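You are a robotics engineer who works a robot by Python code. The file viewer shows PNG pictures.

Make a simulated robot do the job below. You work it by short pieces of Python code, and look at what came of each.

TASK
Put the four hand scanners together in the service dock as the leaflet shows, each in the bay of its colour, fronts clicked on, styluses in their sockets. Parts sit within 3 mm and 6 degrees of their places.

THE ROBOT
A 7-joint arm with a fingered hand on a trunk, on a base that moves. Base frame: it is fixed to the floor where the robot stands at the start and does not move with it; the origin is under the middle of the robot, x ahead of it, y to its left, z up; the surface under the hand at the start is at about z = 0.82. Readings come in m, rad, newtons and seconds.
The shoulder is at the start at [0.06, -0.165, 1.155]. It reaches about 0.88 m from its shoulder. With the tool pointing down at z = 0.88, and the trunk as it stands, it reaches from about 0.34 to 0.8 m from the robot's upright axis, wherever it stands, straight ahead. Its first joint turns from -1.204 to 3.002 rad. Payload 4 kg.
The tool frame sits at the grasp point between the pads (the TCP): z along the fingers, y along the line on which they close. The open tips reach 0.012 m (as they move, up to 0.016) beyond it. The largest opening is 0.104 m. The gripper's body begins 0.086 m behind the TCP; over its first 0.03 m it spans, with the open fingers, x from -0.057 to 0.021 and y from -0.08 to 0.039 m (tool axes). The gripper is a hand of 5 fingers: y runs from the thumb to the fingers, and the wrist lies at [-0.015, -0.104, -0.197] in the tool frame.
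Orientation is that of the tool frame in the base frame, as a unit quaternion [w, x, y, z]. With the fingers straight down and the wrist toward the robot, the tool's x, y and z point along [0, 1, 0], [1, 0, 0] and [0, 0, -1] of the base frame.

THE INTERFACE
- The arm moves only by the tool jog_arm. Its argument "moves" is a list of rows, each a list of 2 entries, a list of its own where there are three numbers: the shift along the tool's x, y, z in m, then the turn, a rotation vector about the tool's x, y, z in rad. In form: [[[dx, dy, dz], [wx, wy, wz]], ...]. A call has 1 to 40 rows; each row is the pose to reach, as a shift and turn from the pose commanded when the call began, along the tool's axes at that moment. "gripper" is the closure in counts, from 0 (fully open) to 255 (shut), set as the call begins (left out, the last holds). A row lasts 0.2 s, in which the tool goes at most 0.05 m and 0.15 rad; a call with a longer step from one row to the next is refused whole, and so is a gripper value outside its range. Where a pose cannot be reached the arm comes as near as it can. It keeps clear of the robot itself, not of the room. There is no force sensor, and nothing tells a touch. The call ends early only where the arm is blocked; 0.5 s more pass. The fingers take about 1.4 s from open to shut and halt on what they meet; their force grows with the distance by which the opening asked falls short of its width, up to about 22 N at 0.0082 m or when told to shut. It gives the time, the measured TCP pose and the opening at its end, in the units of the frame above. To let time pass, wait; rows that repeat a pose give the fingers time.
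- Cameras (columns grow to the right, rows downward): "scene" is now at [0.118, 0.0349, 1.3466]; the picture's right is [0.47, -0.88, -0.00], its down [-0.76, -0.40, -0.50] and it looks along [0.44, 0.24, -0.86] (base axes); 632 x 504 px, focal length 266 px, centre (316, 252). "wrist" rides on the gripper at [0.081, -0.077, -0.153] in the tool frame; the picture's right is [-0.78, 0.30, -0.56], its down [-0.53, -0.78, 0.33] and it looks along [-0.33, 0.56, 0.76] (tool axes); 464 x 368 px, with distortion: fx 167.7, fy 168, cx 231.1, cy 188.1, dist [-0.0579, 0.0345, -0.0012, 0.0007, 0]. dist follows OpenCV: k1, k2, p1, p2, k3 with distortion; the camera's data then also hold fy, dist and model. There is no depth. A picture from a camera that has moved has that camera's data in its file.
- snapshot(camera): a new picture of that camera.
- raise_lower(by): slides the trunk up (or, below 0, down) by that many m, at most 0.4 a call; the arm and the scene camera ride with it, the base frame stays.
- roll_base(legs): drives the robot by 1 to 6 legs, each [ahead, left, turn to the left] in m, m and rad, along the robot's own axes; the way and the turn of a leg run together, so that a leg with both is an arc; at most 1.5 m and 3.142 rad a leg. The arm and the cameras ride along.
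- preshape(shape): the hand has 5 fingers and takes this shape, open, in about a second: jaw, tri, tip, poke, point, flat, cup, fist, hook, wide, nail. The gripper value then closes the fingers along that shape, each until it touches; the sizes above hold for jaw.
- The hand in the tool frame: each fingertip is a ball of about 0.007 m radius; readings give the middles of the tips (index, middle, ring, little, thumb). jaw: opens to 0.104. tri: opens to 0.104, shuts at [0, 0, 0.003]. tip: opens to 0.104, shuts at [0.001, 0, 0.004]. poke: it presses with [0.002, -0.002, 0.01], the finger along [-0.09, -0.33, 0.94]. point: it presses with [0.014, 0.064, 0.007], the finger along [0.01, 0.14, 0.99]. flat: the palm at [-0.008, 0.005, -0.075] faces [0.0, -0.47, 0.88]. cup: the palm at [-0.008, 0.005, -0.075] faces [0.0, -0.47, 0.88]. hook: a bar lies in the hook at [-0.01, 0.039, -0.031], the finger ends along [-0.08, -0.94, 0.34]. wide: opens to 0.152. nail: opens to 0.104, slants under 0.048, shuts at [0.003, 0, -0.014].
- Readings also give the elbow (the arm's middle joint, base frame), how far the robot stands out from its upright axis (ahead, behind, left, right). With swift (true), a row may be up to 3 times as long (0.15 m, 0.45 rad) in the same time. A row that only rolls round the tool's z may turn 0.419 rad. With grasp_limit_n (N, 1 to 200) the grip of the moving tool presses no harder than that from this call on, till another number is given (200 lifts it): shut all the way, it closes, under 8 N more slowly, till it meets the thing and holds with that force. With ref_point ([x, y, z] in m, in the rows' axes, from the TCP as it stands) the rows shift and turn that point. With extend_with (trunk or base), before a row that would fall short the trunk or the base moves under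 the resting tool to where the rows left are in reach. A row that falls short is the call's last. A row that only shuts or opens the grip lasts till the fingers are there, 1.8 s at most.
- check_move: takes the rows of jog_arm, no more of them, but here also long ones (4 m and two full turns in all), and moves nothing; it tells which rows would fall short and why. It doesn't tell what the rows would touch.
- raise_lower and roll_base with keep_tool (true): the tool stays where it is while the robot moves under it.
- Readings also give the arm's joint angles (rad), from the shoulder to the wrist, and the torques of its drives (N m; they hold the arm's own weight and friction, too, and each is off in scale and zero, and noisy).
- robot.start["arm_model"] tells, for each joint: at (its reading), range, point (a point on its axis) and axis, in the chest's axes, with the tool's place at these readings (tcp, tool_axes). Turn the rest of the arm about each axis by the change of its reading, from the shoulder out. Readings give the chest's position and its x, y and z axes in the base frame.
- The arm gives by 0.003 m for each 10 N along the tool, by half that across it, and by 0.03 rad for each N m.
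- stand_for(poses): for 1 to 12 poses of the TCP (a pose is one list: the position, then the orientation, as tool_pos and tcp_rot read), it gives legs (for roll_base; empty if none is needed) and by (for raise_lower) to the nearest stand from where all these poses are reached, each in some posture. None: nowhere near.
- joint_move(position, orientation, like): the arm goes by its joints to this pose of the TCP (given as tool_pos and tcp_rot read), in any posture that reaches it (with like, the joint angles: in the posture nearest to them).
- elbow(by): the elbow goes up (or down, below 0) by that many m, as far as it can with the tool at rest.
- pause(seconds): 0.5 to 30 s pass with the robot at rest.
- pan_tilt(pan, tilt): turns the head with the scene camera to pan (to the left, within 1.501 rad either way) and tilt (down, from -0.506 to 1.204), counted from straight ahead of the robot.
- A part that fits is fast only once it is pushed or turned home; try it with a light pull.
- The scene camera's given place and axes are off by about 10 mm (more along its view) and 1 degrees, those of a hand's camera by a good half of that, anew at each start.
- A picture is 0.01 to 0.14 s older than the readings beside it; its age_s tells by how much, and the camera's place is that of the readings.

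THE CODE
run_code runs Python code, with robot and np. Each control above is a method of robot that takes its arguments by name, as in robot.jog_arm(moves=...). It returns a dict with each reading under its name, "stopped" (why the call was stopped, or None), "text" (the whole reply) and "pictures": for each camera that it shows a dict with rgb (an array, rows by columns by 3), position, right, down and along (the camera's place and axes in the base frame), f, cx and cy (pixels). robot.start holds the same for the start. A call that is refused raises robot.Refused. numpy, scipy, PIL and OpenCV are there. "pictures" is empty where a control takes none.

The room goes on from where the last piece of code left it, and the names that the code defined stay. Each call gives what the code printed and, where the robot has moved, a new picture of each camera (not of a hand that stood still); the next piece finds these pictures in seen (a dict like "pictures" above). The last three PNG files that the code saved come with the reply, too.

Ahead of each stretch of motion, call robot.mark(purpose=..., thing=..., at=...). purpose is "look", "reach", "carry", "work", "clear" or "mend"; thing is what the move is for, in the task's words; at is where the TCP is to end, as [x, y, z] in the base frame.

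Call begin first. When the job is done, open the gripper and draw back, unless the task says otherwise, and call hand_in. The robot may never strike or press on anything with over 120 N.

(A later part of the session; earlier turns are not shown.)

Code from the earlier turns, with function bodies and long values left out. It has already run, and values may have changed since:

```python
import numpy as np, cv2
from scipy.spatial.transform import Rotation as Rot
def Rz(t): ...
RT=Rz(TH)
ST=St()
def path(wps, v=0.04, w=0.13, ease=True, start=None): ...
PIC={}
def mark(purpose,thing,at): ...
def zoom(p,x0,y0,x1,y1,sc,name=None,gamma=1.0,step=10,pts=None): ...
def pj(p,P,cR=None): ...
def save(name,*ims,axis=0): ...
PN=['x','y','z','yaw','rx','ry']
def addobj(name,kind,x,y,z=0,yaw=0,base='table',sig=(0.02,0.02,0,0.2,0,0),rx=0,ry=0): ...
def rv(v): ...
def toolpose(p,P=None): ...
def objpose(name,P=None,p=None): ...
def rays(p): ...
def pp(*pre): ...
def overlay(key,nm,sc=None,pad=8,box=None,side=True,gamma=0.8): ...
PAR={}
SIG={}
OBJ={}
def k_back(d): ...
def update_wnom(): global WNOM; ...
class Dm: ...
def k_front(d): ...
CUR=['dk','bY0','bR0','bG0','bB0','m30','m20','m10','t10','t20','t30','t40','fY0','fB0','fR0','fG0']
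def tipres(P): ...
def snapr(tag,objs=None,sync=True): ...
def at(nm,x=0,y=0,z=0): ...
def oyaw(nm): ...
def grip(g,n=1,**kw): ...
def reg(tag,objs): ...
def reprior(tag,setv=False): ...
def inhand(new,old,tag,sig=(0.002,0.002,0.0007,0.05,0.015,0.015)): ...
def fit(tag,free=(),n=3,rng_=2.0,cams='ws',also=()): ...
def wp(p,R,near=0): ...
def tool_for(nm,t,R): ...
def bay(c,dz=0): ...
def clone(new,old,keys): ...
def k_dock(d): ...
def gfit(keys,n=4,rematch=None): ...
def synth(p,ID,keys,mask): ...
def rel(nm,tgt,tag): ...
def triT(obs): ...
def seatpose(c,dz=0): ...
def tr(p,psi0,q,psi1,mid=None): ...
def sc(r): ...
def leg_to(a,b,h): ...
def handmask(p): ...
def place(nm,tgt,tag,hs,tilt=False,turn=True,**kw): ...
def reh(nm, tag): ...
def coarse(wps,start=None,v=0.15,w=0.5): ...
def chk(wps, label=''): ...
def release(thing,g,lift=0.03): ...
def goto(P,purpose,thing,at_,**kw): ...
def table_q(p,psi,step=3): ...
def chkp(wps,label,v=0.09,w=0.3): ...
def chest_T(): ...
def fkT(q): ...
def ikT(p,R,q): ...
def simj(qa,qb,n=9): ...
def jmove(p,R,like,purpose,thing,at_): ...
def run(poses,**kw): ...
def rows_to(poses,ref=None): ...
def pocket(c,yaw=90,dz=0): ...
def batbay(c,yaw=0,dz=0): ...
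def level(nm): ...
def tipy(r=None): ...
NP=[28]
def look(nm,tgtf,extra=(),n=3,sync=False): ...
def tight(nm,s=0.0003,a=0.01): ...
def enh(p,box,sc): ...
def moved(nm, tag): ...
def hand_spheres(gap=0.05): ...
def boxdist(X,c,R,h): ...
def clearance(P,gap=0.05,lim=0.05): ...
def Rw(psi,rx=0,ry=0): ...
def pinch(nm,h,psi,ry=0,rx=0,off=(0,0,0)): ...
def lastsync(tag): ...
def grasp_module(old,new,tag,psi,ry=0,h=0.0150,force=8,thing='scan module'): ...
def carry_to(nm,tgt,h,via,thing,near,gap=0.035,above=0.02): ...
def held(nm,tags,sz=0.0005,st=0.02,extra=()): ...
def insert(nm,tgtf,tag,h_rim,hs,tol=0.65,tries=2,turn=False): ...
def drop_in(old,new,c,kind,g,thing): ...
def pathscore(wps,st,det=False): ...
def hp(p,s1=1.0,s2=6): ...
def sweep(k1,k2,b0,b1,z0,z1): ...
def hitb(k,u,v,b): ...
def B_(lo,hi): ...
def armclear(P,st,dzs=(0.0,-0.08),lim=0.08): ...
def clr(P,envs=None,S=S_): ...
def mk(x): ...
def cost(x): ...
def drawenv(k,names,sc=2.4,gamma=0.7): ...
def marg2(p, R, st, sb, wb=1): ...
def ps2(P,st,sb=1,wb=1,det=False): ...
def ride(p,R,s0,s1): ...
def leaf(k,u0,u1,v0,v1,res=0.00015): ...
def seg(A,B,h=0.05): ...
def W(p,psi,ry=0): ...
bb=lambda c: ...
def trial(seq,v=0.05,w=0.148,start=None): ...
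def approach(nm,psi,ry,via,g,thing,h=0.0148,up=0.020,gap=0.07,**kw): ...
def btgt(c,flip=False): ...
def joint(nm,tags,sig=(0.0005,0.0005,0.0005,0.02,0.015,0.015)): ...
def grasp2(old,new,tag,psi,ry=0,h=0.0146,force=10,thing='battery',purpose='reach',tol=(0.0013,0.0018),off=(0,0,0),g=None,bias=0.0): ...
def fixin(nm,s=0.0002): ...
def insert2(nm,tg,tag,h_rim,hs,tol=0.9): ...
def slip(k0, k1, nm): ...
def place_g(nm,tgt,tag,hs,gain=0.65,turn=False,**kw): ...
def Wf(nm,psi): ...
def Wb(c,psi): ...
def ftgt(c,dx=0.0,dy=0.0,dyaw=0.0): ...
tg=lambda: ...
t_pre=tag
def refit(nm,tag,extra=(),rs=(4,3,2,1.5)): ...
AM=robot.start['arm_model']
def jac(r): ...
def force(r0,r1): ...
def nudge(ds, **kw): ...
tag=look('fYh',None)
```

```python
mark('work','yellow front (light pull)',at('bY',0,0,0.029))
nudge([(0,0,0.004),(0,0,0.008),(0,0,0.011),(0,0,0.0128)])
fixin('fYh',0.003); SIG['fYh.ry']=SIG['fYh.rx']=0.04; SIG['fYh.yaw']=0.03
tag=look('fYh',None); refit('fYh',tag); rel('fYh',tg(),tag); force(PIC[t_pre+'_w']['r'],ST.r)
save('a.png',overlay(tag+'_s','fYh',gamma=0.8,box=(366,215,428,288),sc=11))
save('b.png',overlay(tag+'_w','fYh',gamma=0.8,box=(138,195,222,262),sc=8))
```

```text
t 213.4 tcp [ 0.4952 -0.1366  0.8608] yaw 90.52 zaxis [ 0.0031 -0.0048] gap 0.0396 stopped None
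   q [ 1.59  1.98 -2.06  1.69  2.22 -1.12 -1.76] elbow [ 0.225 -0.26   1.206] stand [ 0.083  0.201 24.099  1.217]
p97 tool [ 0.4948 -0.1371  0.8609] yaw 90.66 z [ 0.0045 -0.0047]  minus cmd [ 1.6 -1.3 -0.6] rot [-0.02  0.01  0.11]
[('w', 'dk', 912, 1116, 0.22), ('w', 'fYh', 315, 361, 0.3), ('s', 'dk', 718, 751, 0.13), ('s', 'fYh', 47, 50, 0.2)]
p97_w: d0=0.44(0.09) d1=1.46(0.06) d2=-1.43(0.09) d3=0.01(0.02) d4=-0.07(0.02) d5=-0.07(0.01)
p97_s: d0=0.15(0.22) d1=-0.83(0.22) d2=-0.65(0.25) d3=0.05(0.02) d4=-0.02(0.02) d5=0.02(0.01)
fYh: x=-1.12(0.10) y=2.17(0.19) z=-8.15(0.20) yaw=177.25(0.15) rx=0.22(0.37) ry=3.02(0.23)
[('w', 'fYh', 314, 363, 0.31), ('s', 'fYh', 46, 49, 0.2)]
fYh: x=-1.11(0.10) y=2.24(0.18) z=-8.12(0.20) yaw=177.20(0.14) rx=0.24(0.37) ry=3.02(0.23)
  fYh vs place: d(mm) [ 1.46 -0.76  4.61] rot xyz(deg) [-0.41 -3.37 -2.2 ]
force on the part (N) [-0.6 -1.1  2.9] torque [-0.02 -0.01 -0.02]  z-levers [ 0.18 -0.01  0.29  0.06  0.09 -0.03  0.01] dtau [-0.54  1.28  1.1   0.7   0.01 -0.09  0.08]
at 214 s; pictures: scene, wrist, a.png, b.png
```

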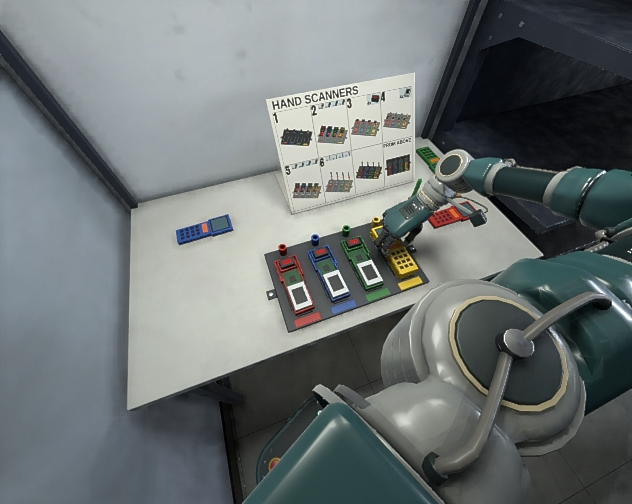

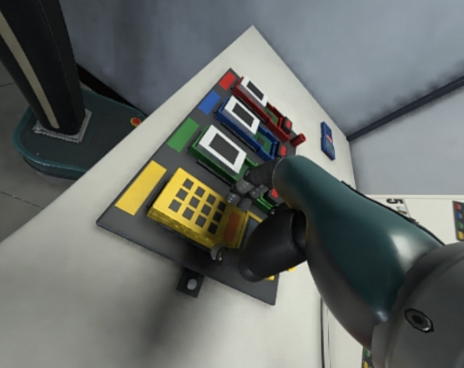

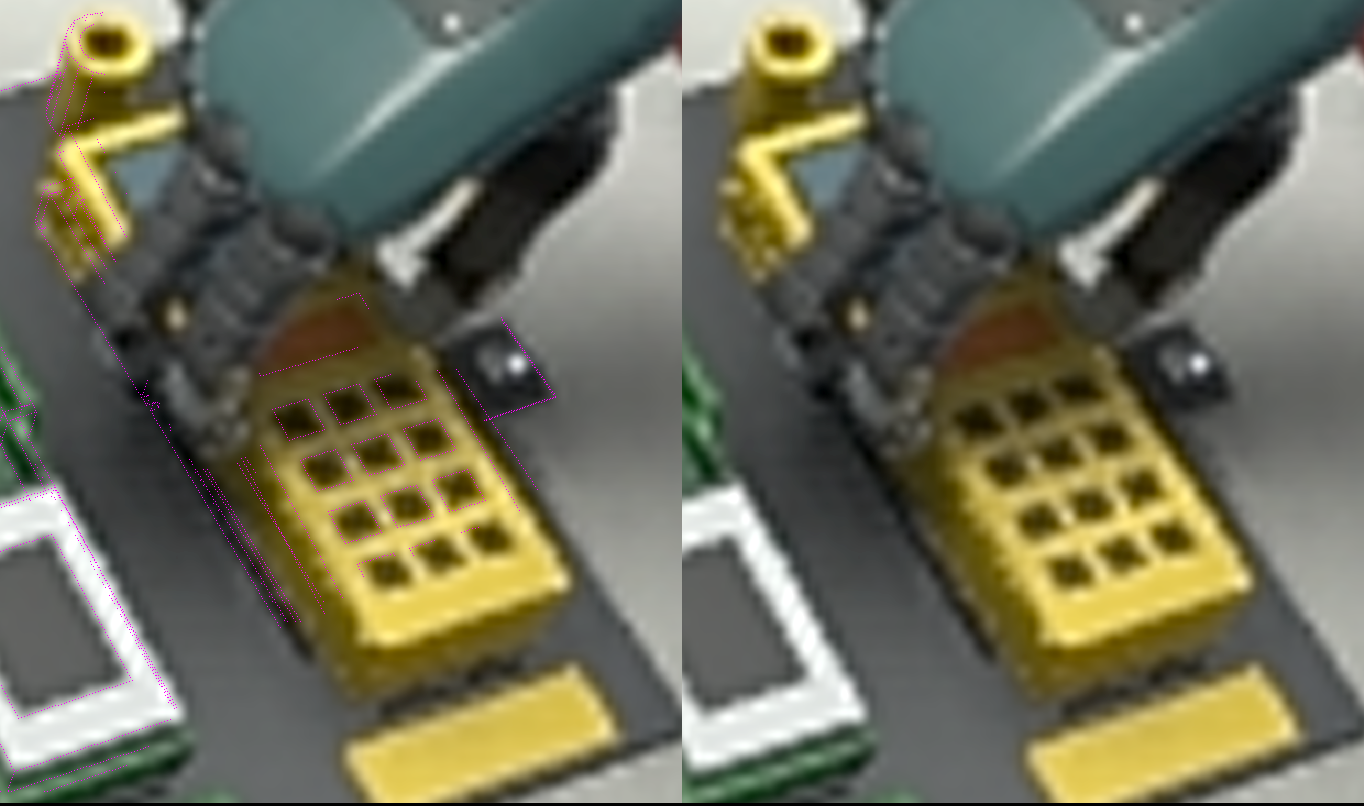

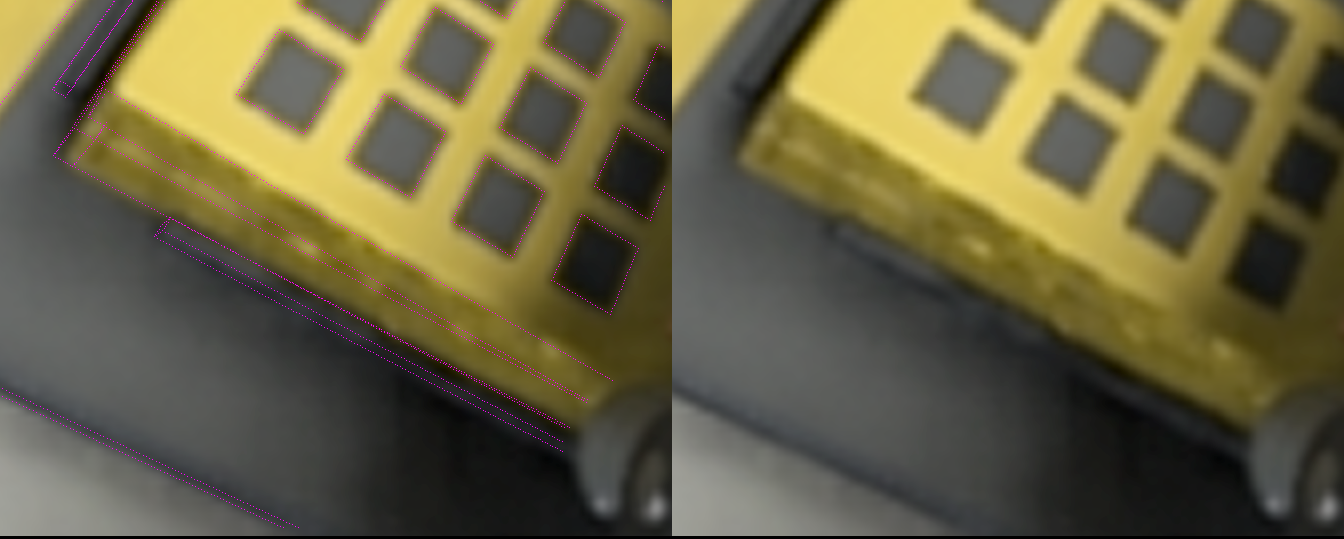

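```python
save('a.png',*[zoom(PIC[k],364,216,394,250,11,gamma=1.0) for k in ('p93_s','p94_s','p96_s','p97_s')],axis=1)
save('b.png',np.concatenate([zoom(PIC[k],140,205,225,262,7.5,gamma=0.7) for k in ('p93_w','p94_w')],1),np.concatenate([zoom(PIC[k],140,205,225,262,7.5,gamma=0.7) for k in ('p96_w','p97_w')],1))
save('c.png',*[zoom(PIC[k],255,255,305,290,6.5,gamma=0.7) for k in ('p93_w','p94_w','p96_w','p97_w')],axis=1)
```

```text
at 214 s; pictures: a.png, b.png, c.png
```

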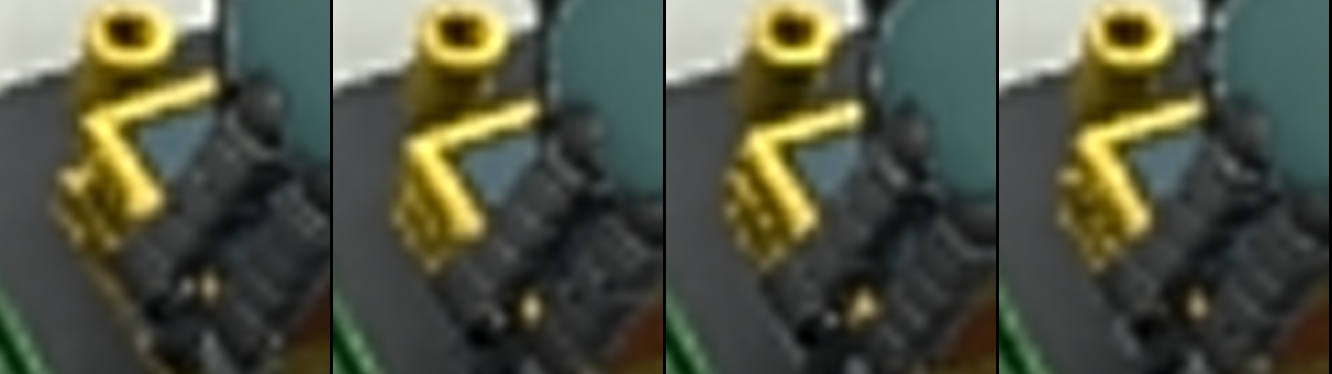

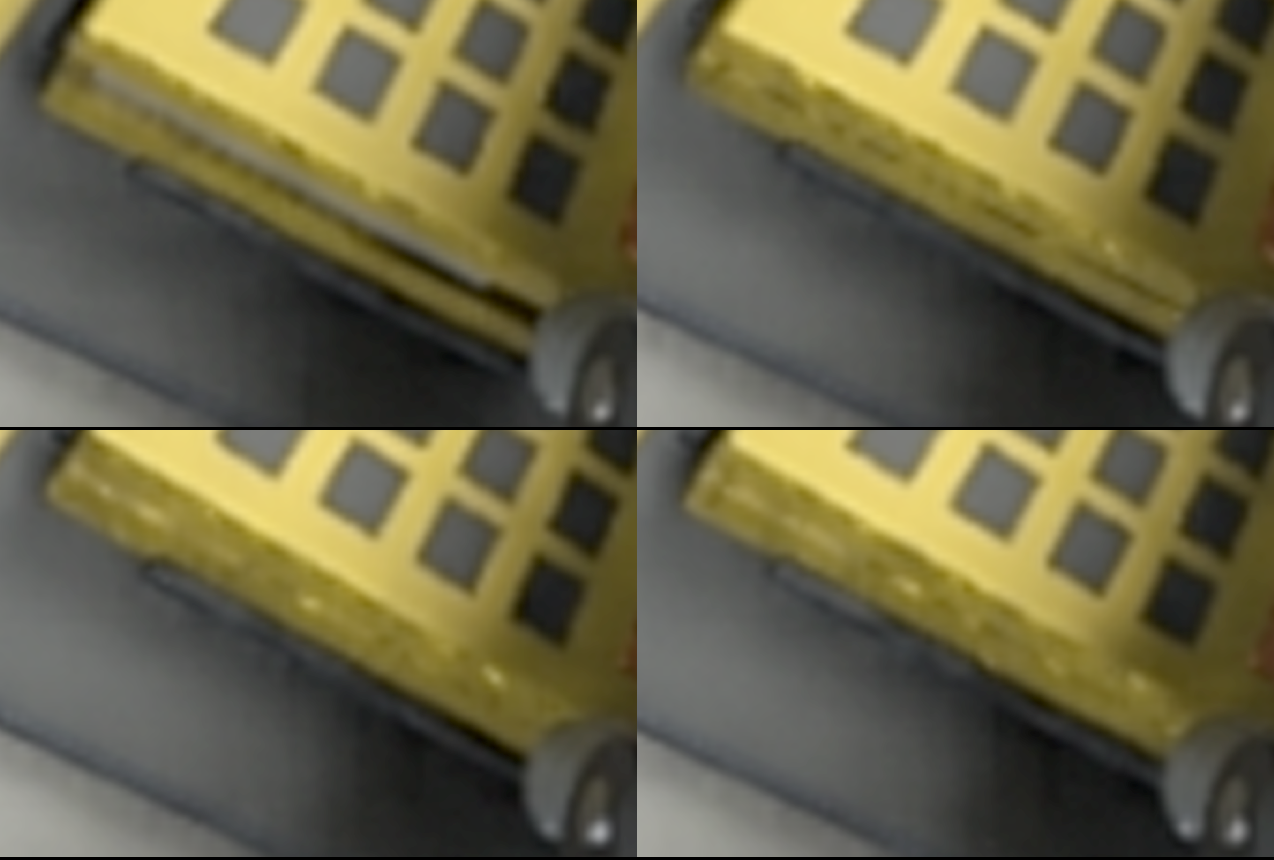

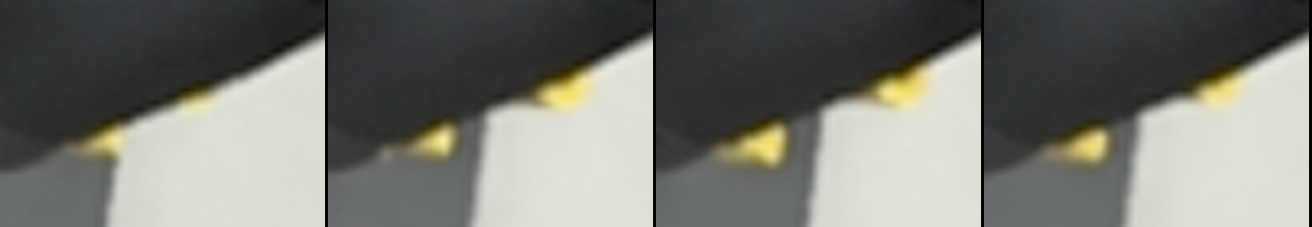

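```python
print(PIC['p96_w']['objs'],PIC['p97_w']['objs'])
def testfit(tag,front,c,free6=False):
    ks=[tag+'_w',tag+'_s']; old=[o for o in PIC[ks[0]]['objs'] if o.startswith('b'+c)][0]; nb='b%s_t%s'%(c,tag)
    if old!=nb:
        clone(nb,old,ks)
        for k in ks: PIC[k]['objs']=[o for o in PIC[k]['objs'] if not (OBJ[o]['base'] or '').startswith('b'+c)]
    for n_,s_ in zip(PN,(0.003,0.003,0.004 if free6 else 0,0.05,0.0,0.06 if free6 else 0)): SIG[nb+'.'+n_]=s_
    refit(front,tag,extra=[nb],rs=(2.5,2,1.5,1.5))
    t,R=objpose(nb,PAR,PIC[ks[0]]); rel(front,(t+R@[0,0,PAR['back.H']],R),tag); return nb
n96=testfit('p96','fYh','Y'); save('a.png',overlay('p96_w','fYh',gamma=0.8,box=(138,195,222,262),sc=8))
n97=testfit('p97','fYh','Y',True); save('b.png',overlay('p97_w','fYh',gamma=0.8,box=(138,195,222,262),sc=8))
save('c.png',overlay('p97_s','fYh',gamma=0.8,box=(366,215,428,288),sc=11))
```

```text
['dk', 'bY_p96', 'bR', 'bG', 'bB', 'mG', 'mR', 'mB', 'tG', 'tB', 'tR', 'tY_bY_p96', 'fYh_p96', 'fB0', 'fR0', 'fG0', 'mY_bY_p96'] ['dk', 'bY', 'bR', 'bG', 'bB', 'mG', 'mR', 'mB', 'tG', 'tB', 'tR', 'tY', 'fYh', 'fB0', 'fR0', 'fG0', 'mY']
[('w', 'bY_tp96', 62, 69, 0.47), ('s', 'bY_tp96', 29, 38, 0.26)]
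fYh: x=-1.11(0.10) y=2.24(0.18) z=-8.12(0.20) yaw=177.20(0.14) rx=0.24(0.37) ry=3.02(0.23)
bY_tp96: x=1.10(0.20) y=-131.91(0.28) yaw=2.75(0.27)
  fYh vs place: d(mm) [-0.53 -3.82  1.92] rot xyz(deg) [-0.32 -3.6  -4.51]
[('w', 'bY_tp97', 65, 82, 0.25), ('w', 'fYh', 306, 343, 0.29), ('s', 'bY_tp97', 27, 35, 0.28), ('s', 'fYh', 46, 49, 0.2)]
fYh: x=-0.99(0.10) y=2.33(0.20) z=-8.05(0.20) yaw=177.30(0.14) rx=0.50(0.38) ry=2.76(0.24)
bY_tp97: x=0.62(0.16) y=-132.88(0.28) z=6.25(0.70) yaw=1.94(0.27) ry=-6.08(0.71)
  fYh vs place: d(mm) [ 2.12 -3.05 -1.76] rot xyz(deg) [-0.7   2.98 -3.59]
at 214 s; pictures: a.png, b.png, c.png
```

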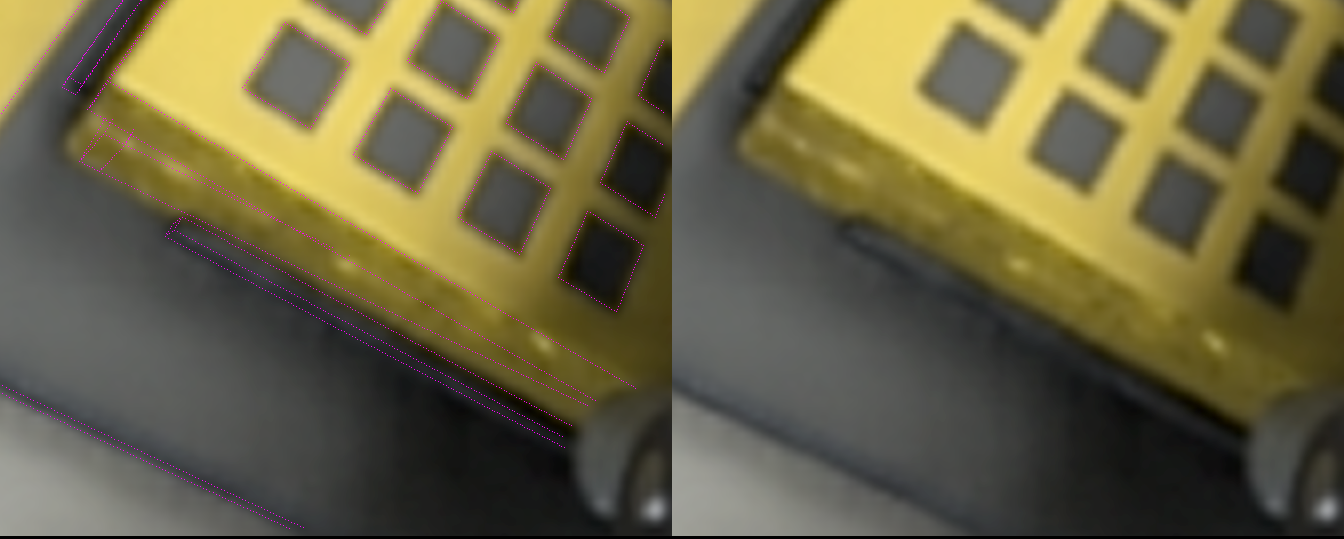

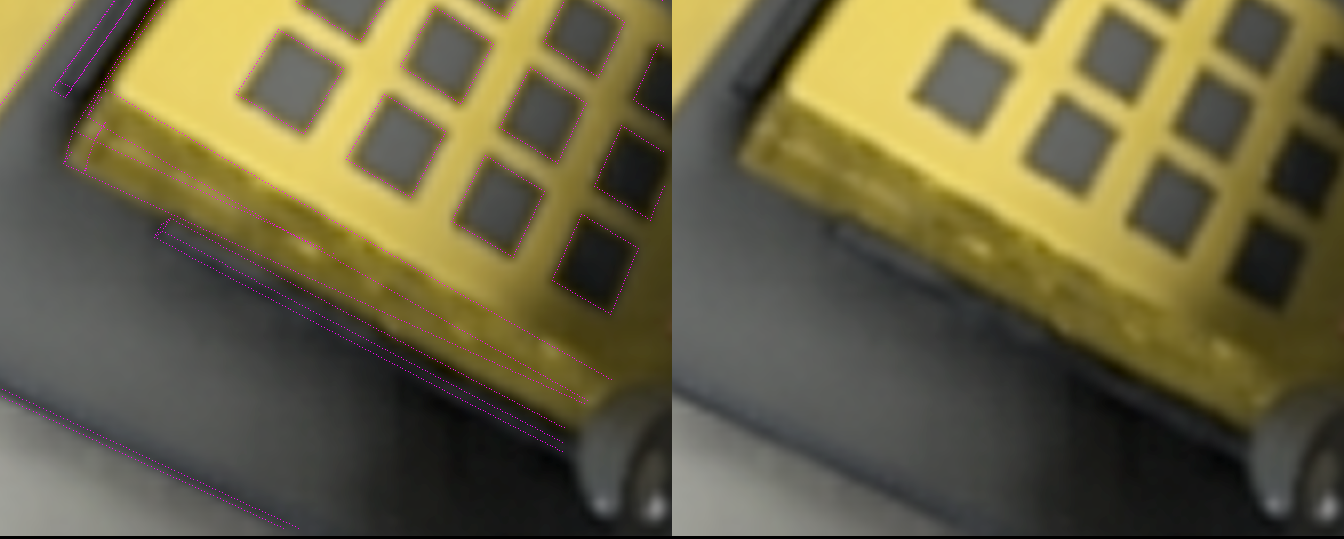

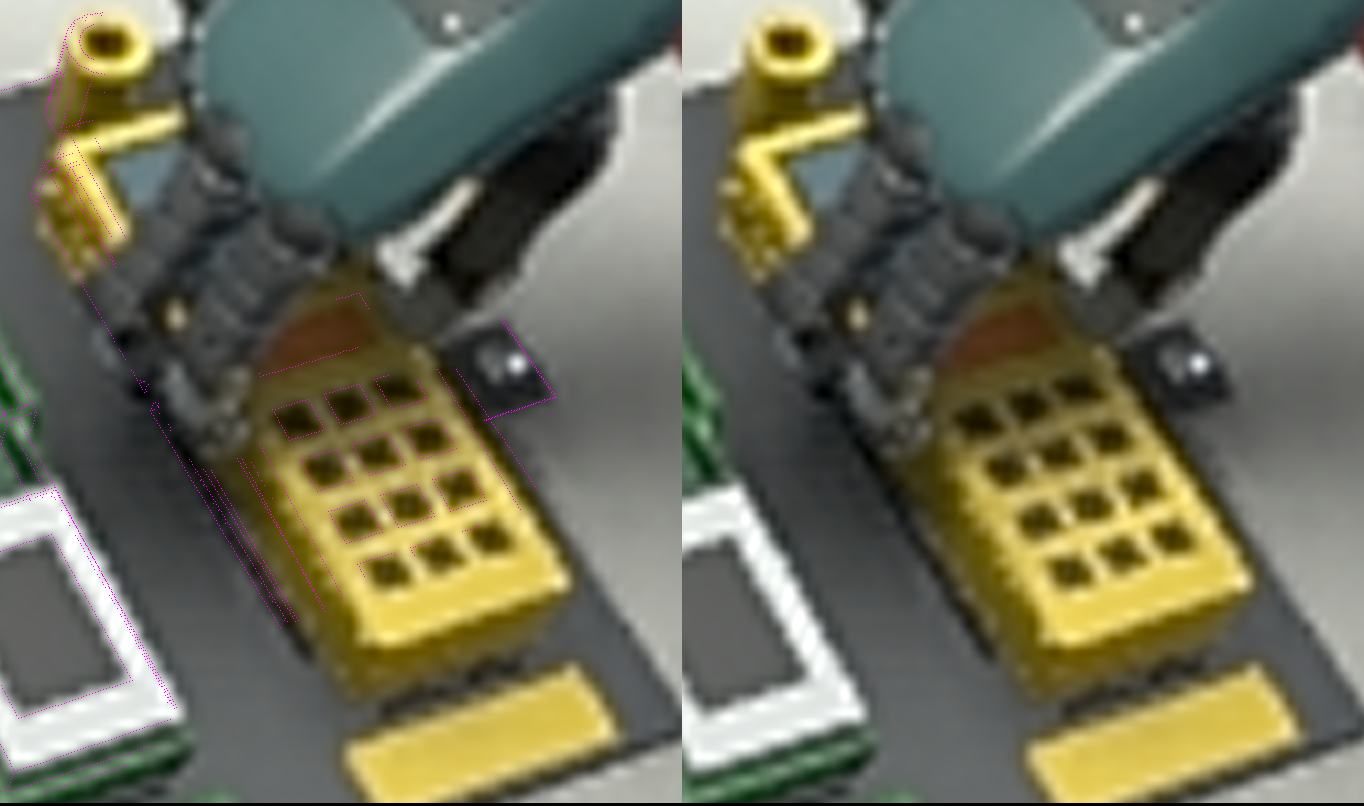

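```python
grip(255,n=2,grasp_limit_n=5)
fixin('fYh',0.003); SIG['fYh.ry']=SIG['fYh.rx']=0.04; SIG['fYh.yaw']=0.03
tag=look('fYh',None); refit('fYh',tag); rel('fYh',tg(),tag); force(PIC[t_pre+'_w']['r'],ST.r)
save('a.png',*[zoom(PIC[k],364,216,428,290,10,gamma=0.9) for k in ('p97_s',tag+'_s')],axis=1)
save('b.png',*[zoom(PIC[k],140,165,250,265,6.2,gamma=0.7) for k in ('p97_w',tag+'_w')],axis=1)
```

```text
t 214.4 tcp [ 0.4949 -0.1368  0.8612] yaw 90.52 zaxis [ 0.005  -0.0052] gap 0.0422 stopped None
   q [ 1.59  1.98 -2.06  1.69  2.22 -1.12 -1.76] elbow [ 0.224 -0.26   1.207] stand [ 0.083  0.201 24.074  1.217]
   tips [[0.0091, 0.0281, 0.0046], [-0.0087, 0.0278, 0.0041], [-0.0249, -0.0038, -0.0655], [-0.0373, -0.0064, -0.07], [0.0007, -0.0313, 0.0027]]
p98 tool [ 0.4945 -0.1374  0.8612] yaw 90.59 z [ 0.0052 -0.004 ]  minus cmd [ 1.3 -1.6 -0.3] rot [ 0.02 -0.02  0.05]
[('w', 'dk', 914, 1124, 0.24), ('w', 'fYh', 313, 366, 0.31), ('s', 'dk', 730, 751, 0.13), ('s', 'fYh', 45, 49, 0.19)]
p98_w: d0=0.34(0.09) d1=1.62(0.06) d2=-1.28(0.09) d3=-0.01(0.02) d4=-0.07(0.02) d5=-0.08(0.01)
p98_s: d0=0.09(0.22) d1=-0.82(0.22) d2=-0.56(0.25) d3=0.05(0.02) d4=-0.02(0.02) d5=0.01(0.01)
fYh: x=-1.31(0.11) y=2.44(0.19) z=-8.44(0.19) yaw=177.03(0.14) rx=0.02(0.38) ry=3.50(0.23)
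[('w', 'fYh', 315, 368, 0.32), ('s', 'fYh', 46, 49, 0.19)]
fYh: x=-1.28(0.11) y=2.56(0.20) z=-8.57(0.20) yaw=176.97(0.15) rx=0.04(0.38) ry=3.28(0.24)
  fYh vs place: d(mm) [ 1.32 -1.24  4.53] rot xyz(deg) [-0.18 -3.65 -2.5 ]
force on the part (N) [-1.1 -1.9  3.4] torque [-0.   -0.03  0.02]  z-levers [ 0.18 -0.01  0.29  0.06  0.09 -0.03  0.01] dtau [-0.09  1.48  0.72  0.03 -0.06 -0.26 -0.01]
at 214 s; pictures: scene, wrist, a.png, b.png
```

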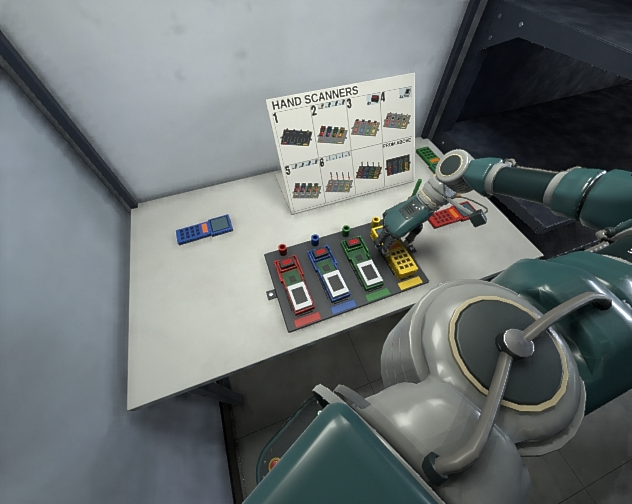

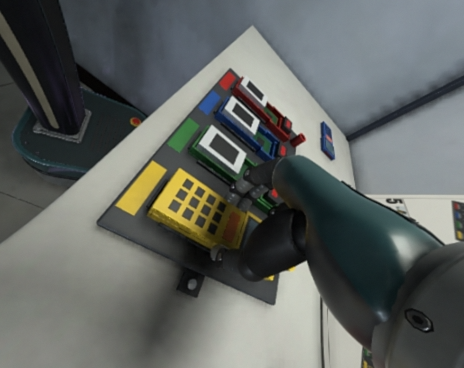

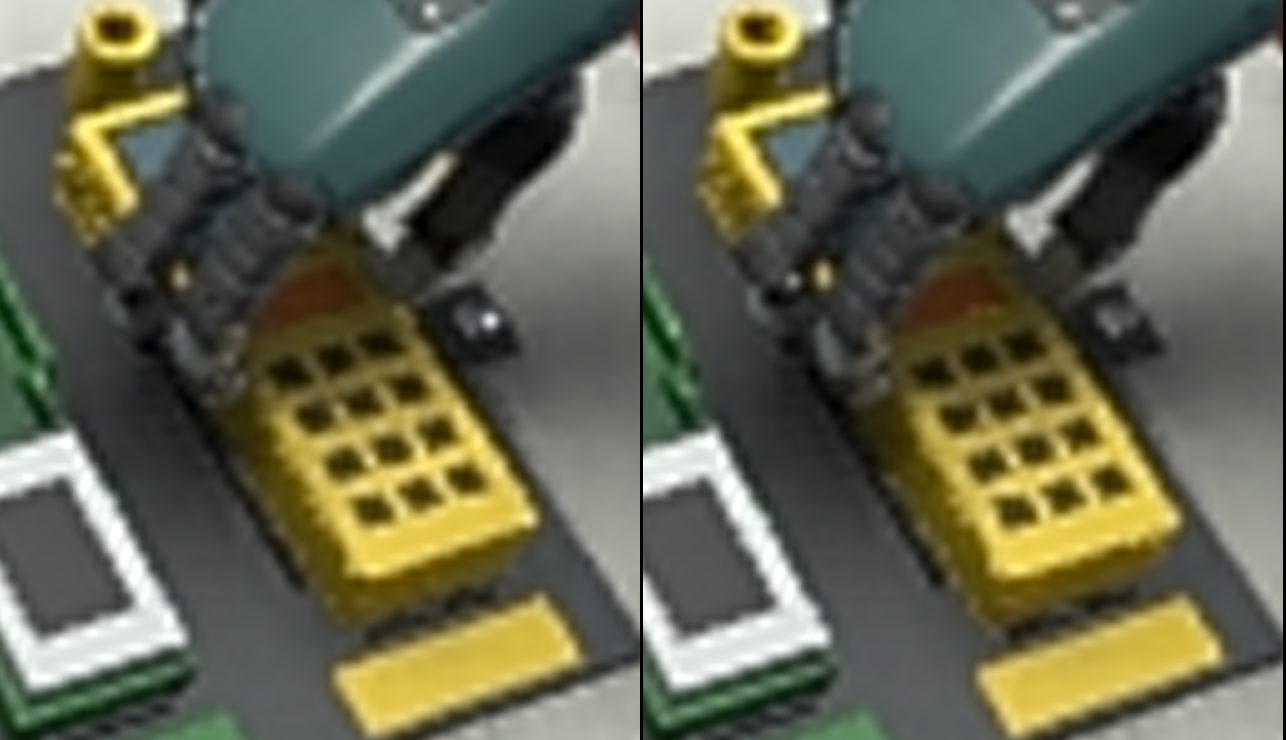

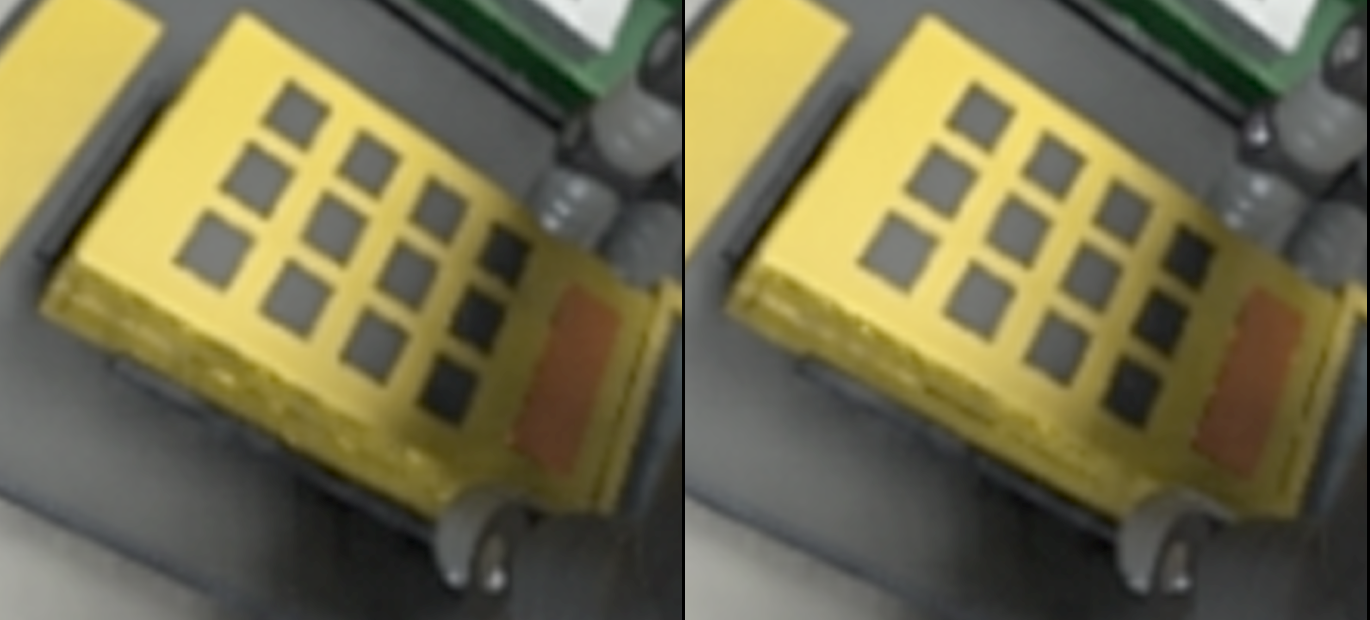

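```python
from scipy.optimize import least_squares
from scipy.ndimage import map_coordinates, gaussian_filter
def gray(k): return PIC[k]['rgb'].astype(np.float32)@np.array([0.5,0.5,0.0],np.float32)
def track(k0,k1,uv0,uv1,w=4,rng=3,A=None,B=None):
    A=gray(k0) if A is None else A; B=gray(k1) if B is None else B
    g=np.arange(-w,w+0.01,0.5); X,Yy=np.meshgrid(g,g); a=map_coordinates(A,[uv0[1]+Yy,uv0[0]+X],order=3); a=(a-a.mean())/a.std()
    def f(d):
        b=map_coordinates(B,[uv1[1]+d[1]+Yy,uv1[0]+d[0]+X],order=3,prefilter=True); return ((b-b.mean())/b.std()-a).ravel()
    x0=int(uv1[0])-20; y0=int(uv1[1])-20; Bc=B[max(y0,0):y0+41,max(x0,0):x0+41]; ox,oy=max(x0,0),max(y0,0)
    def f(d):
        b=map_coordinates(Bc,[uv1[1]-oy+d[1]+Yy,uv1[0]-ox+d[0]+X],order=3); return ((b-b.mean())/b.std()-a).ravel()
    c=[(np.sum(f((dx,dy))**2),dx,dy) for dx in range(-rng,rng+1) for dy in range(-rng,rng+1)]; _,dx,dy=min(c)
    s=least_squares(f,[dx+0.01,dy+0.01],diff_step=None,x_scale=1); return np.array(uv1)+s.x,1-np.mean(s.fun**2)/2
H_=PAR['front.H']; kp=[(PAR['front.kx']-i*PAR['front.kp'],j*PAR['front.kq'],H_+PAR['front.kh']) for i in range(4) for j in(-1,0,1)]
L2=PAR['front.L']/2
ptsW=kp+[(-L2,PAR['front.W']/2,H_),(PAR['front.ox']-0.006,-0.015,H_),(PAR['front.ox']-0.006,0.015,H_),(0.021,0.0225,H_),(L2,-PAR['front.HW']/2,H_)]
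ptsS=kp[3:]+[(L2-0.003,PAR['front.HW']/2-0.003,H_),(-L2,-PAR['front.W']/2,H_)]
def diffpose(t0,t1,pose0,guess=None,ptsW=ptsW,ptsS=ptsS,verbose=False):
    t,R=pose0; obs=[]
    for c,pts,w in (('w',ptsW,3.5),('s',ptsS,2.5)):
        k0,k1=t0+'_'+c,t1+'_'+c; A,B=gray(k0),gray(k1); P0=t+np.array(pts)@R.T; uv0=pj(PIC[k0],P0)
        tg_,Rg=guess if guess is not None else (t,R); uv1=pj(PIC[k1],tg_+np.array(pts)@Rg.T)
        for p,a,b in zip(pts,uv0,uv1):
            u,q=track(k0,k1,a,b,w,2,A,B)
            if q>0.85: obs.append((k1,p,u,0.12 if p in kp else 0.2))
            elif verbose: print('  lost',c,np.round(p,3),round(q,2))
    def f(x):
        Rr=rv(x[3:])@R; return np.concatenate([(pj(PIC[k],(t+x[:3]+Rr@np.array(p))[None])[0]-u)/s for k,p,u,s in obs])
    s=least_squares(f,np.zeros(6),loss='soft_l1',x_scale=[1e-3]*3+[1e-2]*3); C=np.linalg.inv(s.jac.T@s.jac); sd=np.sqrt(np.diag(C))
    print(t1,'n',len(obs),'rms %.2f'%np.sqrt(np.mean(s.fun**2)),'shift',(s.x[:3]*1000).round(2),'±',(sd[:3]*1000).round(2),'rot',np.degrees(s.x[3:]).round(2),'±',np.degrees(sd[3:]).round(2))
    return t+s.x[:3],rv(s.x[3:])@R
pose94=objpose('fYh_p96' if False else 'fYh',PAR,PIC['p94_w'])
sv={n_:PAR['fYh.'+n_] for n_ in PN}
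for n_,v_ in zip(PN,(-0.00119,0.00171,-0.01037,np.radians(179.32),np.radians(0.12),np.radians(0.30))): PAR['fYh.'+n_]=v_
pose94=objpose('fYh',PAR,PIC['p94_w']); FP={}
for tg1 in ('p93','p95','p96','p97','p98'):
    g_=objpose('fYh',PAR,PIC[tg1+'_w'])
    if tg1!='p93': g_=(g_[0]+[0,-0.0005,0.002],Rz(np.radians(-1.3))@g_[1])
    FP[tg1]=diffpose('p94',tg1,pose94,g_,verbose=True)
```

```text
lost w [ 0.075 -0.029  0.011] 0.18
  lost s [-0.075 -0.024  0.011] 0.84
p93 n 26 rms 0.47 shift [-0.9   0.31 10.66] ± [0.06 0.13 0.17] rot [ 0.11 -0.16  0.05] ± [0.34 0.2  0.1 ]
  lost w [-0.003 -0.015  0.011] 0.51
  lost w [-0.003  0.015  0.011] 0.55
p95 n 26 rms 0.60 shift [ 0.07 -0.5  -1.25] ± [0.05 0.1  0.12] rot [-0.3   0.11 -1.27] ± [0.3  0.13 0.08]
  lost w [-0.003 -0.015  0.011] 0.51
  lost w [-0.003  0.015  0.011] 0.36
p96 n 26 rms 0.69 shift [ 0.09 -0.34 -1.26] ± [0.06 0.1  0.12] rot [-0.1  -0.   -1.27] ± [0.3  0.13 0.08]
  lost w [-0.003 -0.015  0.011] 0.49
  lost w [-0.003  0.015  0.011] 0.74
p97 n 26 rms 0.59 shift [ 1.27 -0.16 -0.59] ± [0.06 0.1  0.12] rot [-0.35 -0.12 -1.11] ± [0.31 0.13 0.08]
  lost w [-0.003 -0.015  0.011] 0.61
  lost w [-0.003  0.015  0.011] 0.67
p98 n 26 rms 0.53 shift [ 1.08 -0.67 -0.82] ± [0.06 0.1  0.12] rot [-0.14 -0.22 -1.41] ± [0.3  0.13 0.08]
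at 214 s; pictures: none, as the robot has not moved
```

```python
nudge([(-0.0004,0,0.0018),(-0.0007,0,0.0036)],grasp_limit_n=7)
tag='p%d'%NP[0]; NP[0]+=1; snapr(tag,sync=False); fit(tag,[],n=3)
def ridepose(t0,t1,pose0):
    a,Ra=toolpose(PIC[t0+'_w']); b,Rb=toolpose(PIC[t1+'_w']); Rr=Rb@Ra.T; return b+Rr@(pose0[0]-a),Rr@pose0[1]
FP[tag]=diffpose('p98',tag,FP['p98'],ridepose('p98',tag,FP['p98']),verbose=True); force(PIC[t_pre+'_w']['r'],ST.r)
save('a.png',*[zoom(PIC[k],364,216,428,290,10,gamma=0.9) for k in ('p98_s',tag+'_s')],axis=1)
save('b.png',*[zoom(PIC[k],140,165,250,265,6.2,gamma=0.7) for k in ('p98_w',tag+'_w')],axis=1)
```

```text
t 215.0 tcp [ 0.4946 -0.1371  0.8644] yaw 90.52 zaxis [ 0.005  -0.0052] gap 0.0429 stopped None
   q [ 1.59  1.99 -2.05  1.7   2.21 -1.12 -1.75] elbow [ 0.22  -0.26   1.207] stand [ 0.082  0.2   24.066  1.217]
p99 tool [ 0.4945 -0.1367  0.8645] yaw 90.60 z [ 0.0055 -0.0056]  minus cmd [ 1.9 -1.  -0.6] rot [-0.08 -0.04  0.05]
[('w', 'dk', 932, 1088, 0.23), ('s', 'dk', 731, 760, 0.12)]
p99_w: d0=-0.92(0.07) d1=0.50(0.05) d2=-1.98(0.08) d3=0.00(0.01) d4=-0.19(0.02) d5=-0.11(0.01)
p99_s: d0=0.23(0.22) d1=-0.84(0.22) d2=-0.53(0.25) d3=0.04(0.02) d4=-0.01(0.02) d5=0.01(0.01)
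  lost w [ 0.075 -0.029  0.011] 0.75
p99 n 27 rms 0.92 shift [-0.63  0.32  2.8 ] ± [0.06 0.15 0.18] rot [ 0.37 -1.98  0.11] ± [0.41 0.22 0.12]
force on the part (N) [-1.2 -1.2  3.2] torque [-0.02 -0.01 -0.01]  z-levers [ 0.18 -0.01  0.29  0.06  0.09 -0.03  0.01] dtau [-0.56  1.35  0.92  0.66 -0.01 -0.26  0.07]
at 215 s; pictures: scene, wrist, a.png, b.png
```

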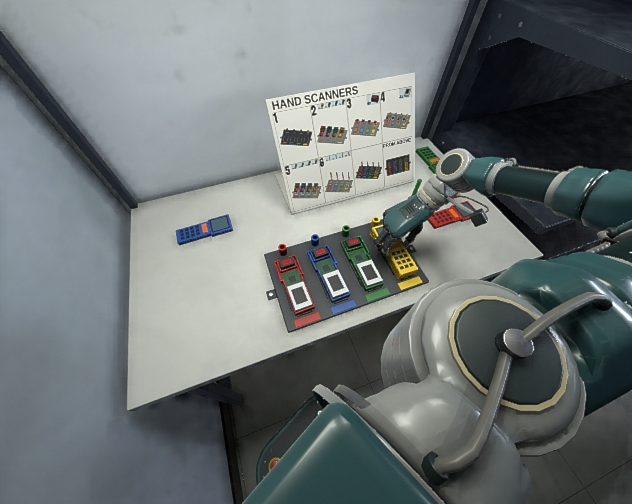

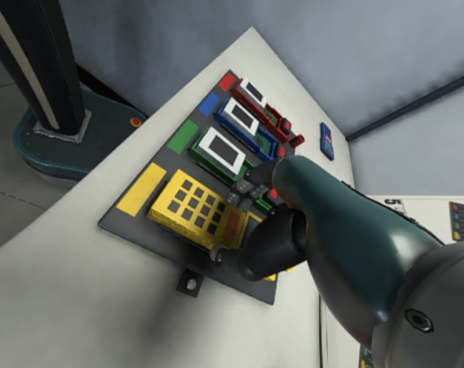

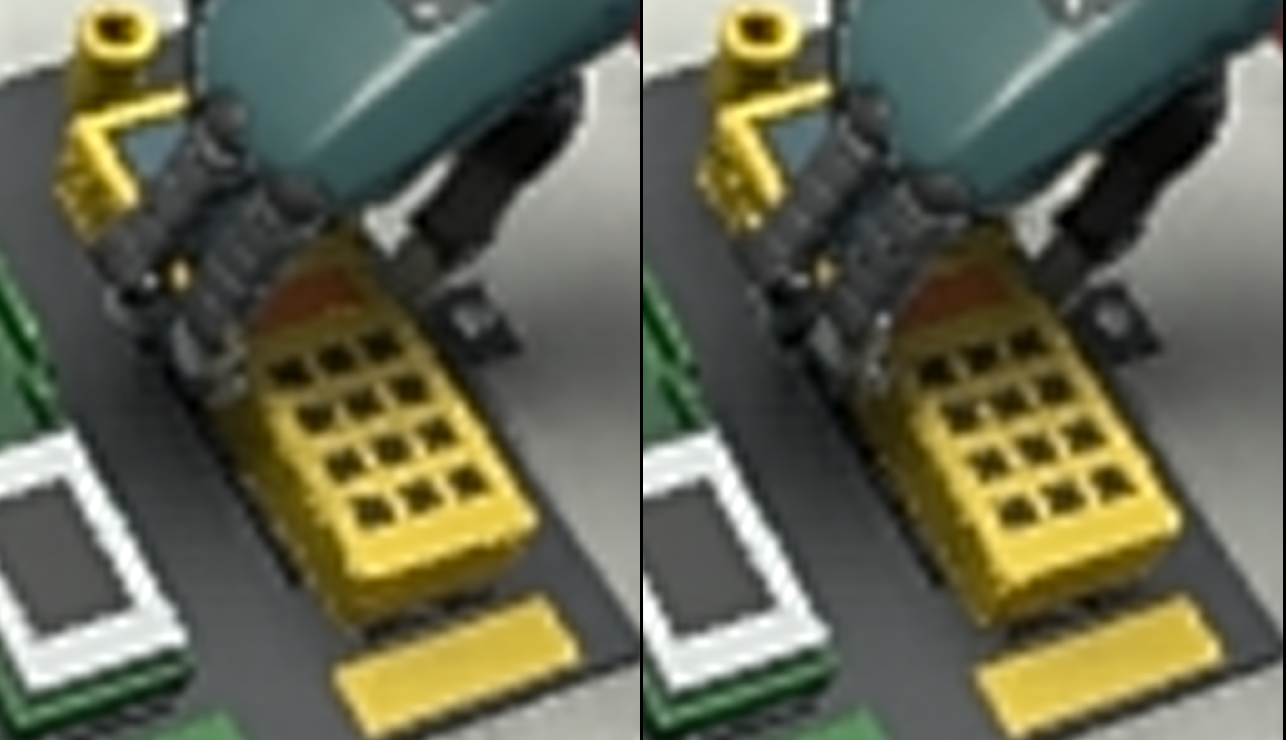

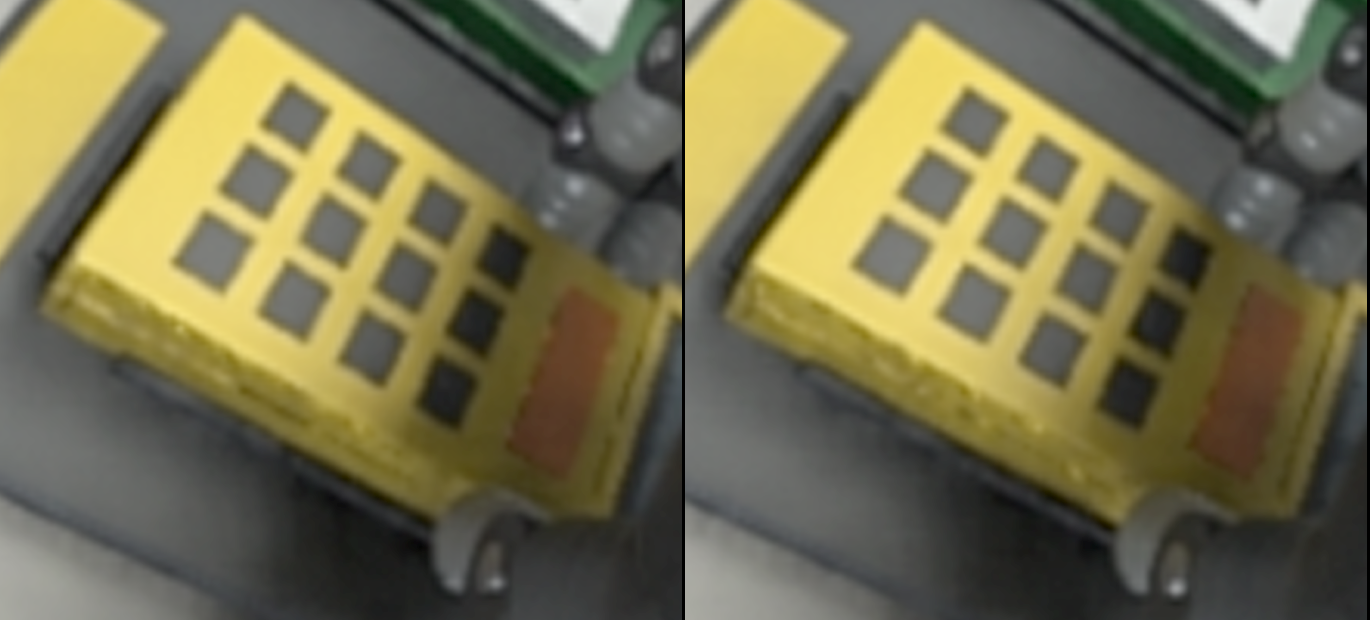

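```python
mark('work','yellow scanner (set back in its bay)',at('bY',0,0,0.0255))
p0,R0_=ST.cmd
run([(p0+[-0.0003,0.0002,-0.002],Rz(np.radians(0.5))@R0_),(p0+[-0.0005,0.0004,-0.0046],Rz(np.radians(0.9))@R0_)])
t0_=tag; tag='p%d'%NP[0]; NP[0]+=1; snapr(tag,sync=False); fit(tag,[],n=3)
FP[tag]=diffpose('p94',tag,pose94,FP['p96']); force(PIC[t_pre+'_w']['r'],ST.r)
```

```text
t 215.7 tcp [ 0.4945 -0.1366  0.8592] yaw 91.33 zaxis [ 0.0015 -0.0024] gap 0.0429 stopped None
   q [ 1.59  1.98 -2.06  1.7   2.22 -1.12 -1.77] elbow [ 0.225 -0.258  1.208] stand [ 0.082  0.2   24.07   1.217]
p100 tool [ 0.4938 -0.1362  0.859 ] yaw 91.45 z [ 0.0043 -0.0037]  minus cmd [ 1.8 -0.9 -1.5] rot [0.03 0.03 0.01]
[('w', 'dk', 935, 1110, 0.25), ('s', 'dk', 710, 741, 0.13)]
p100_w: d0=-0.20(0.07) d1=0.83(0.05) d2=0.88(0.08) d3=-0.07(0.01) d4=-0.16(0.02) d5=-0.24(0.01)
p100_s: d0=0.13(0.22) d1=-0.82(0.22) d2=-0.54(0.24) d3=0.05(0.02) d4=-0.02(0.02) d5=0.01(0.01)
p100 n 26 rms 0.51 shift [-0.2   0.13 -0.98] ± [0.05 0.1  0.12] rot [-0.15 -0.   -0.77] ± [0.3  0.13 0.08]
force on the part (N) [-1.1 -1.1  3.2] torque [-0.02 -0.01  0.01]  z-levers [ 0.18 -0.01  0.29  0.06  0.09 -0.03  0.01] dtau [ 0.    0.69  0.86  0.51 -0.03 -0.29  0.06]
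at 216 s; pictures: scene, wrist
```

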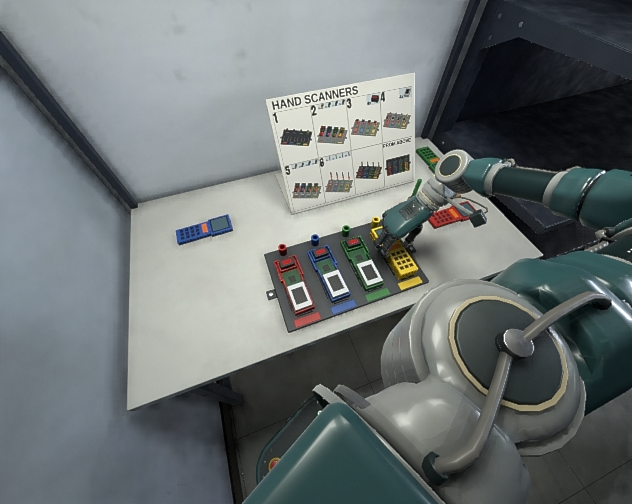

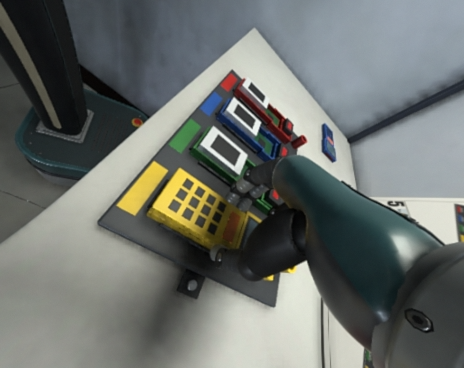

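```python
release('yellow scanner',101)
p0,R0_=ST.cmd
run(path([(p0[0],p0[1],p0[2]+0.036,90,0,0)],v=0.03))
addobj('fY','front',0,0,0.0015,-0.8,'bY',(0.003,0.003,0.003,0.05,0.02,0.02)); CUR[CUR.index('fYh')]='fY'
for o in ('tY','mY'): CUR.remove(o)
for n_,v_ in sv.items(): pass
tag='p%d'%NP[0]; NP[0]+=1; snapr(tag,sync=False); fit(tag,['fY'],n=5); pp('bY')
save('a.png',overlay(tag+'_s','fY',gamma=0.9,box=(366,215,428,288),sc=11))
save('b.png',overlay(tag+'_w','fY',gamma=0.8,pad=10,sc=5))
```

```text
t 217.2 tcp [ 0.4946 -0.1365  0.8597] yaw 91.22 zaxis [ 0.0035 -0.0028] gap 0.0644 stopped None
   q [ 1.59  1.98 -2.06  1.69  2.22 -1.12 -1.77] elbow [ 0.222 -0.26   1.207] stand [ 0.082  0.201 24.074  1.217]
   tips [[0.0091, 0.0386, 0.0041], [-0.0087, 0.0387, 0.0038], [-0.0247, -0.0063, -0.0577], [-0.0369, -0.0082, -0.0629], [0.0006, -0.0405, 0.0029]]
t 218.3 tcp [ 0.4918 -0.1349  0.8948] yaw 89.94 zaxis [ 0.0054 -0.0033] gap 0.0641 stopped None
   q [ 1.56  2.03 -1.94  1.75  2.19 -1.18 -1.68] elbow [ 0.209 -0.258  1.212] stand [ 0.082  0.201 24.074  1.217]
p101 tool [ 0.4922 -0.135   0.8943] yaw 90.12 z [ 0.0024 -0.0033]  minus cmd [ 0.2  0.4 -2.2] rot [-0.19 -0.14  0.12]
[('w', 'dk', 906, 1065, 0.22), ('w', 'fY', 352, 388, 0.2), ('s', 'dk', 746, 785, 0.13), ('s', 'fY', 56, 80, 0.09)]
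p101_w: d0=-0.32(0.12) d1=0.68(0.08) d2=0.33(0.11) d3=0.04(0.02) d4=-0.14(0.03) d5=-0.01(0.02)
p101_s: d0=-0.04(0.23) d1=-0.82(0.21) d2=-0.48(0.24) d3=0.05(0.02) d4=-0.02(0.02) d5=0.01(0.01)
fY: x=-0.38(0.12) y=0.01(0.14) z=1.78(0.23) yaw=-0.82(0.13) rx=-0.20(0.44) ry=-0.11(0.27)
bY: x=0.14(0.03) y=-135.08(0.03) yaw=0.41(0.02)
at 218 s; pictures: scene, wrist, a.png, b.png
```

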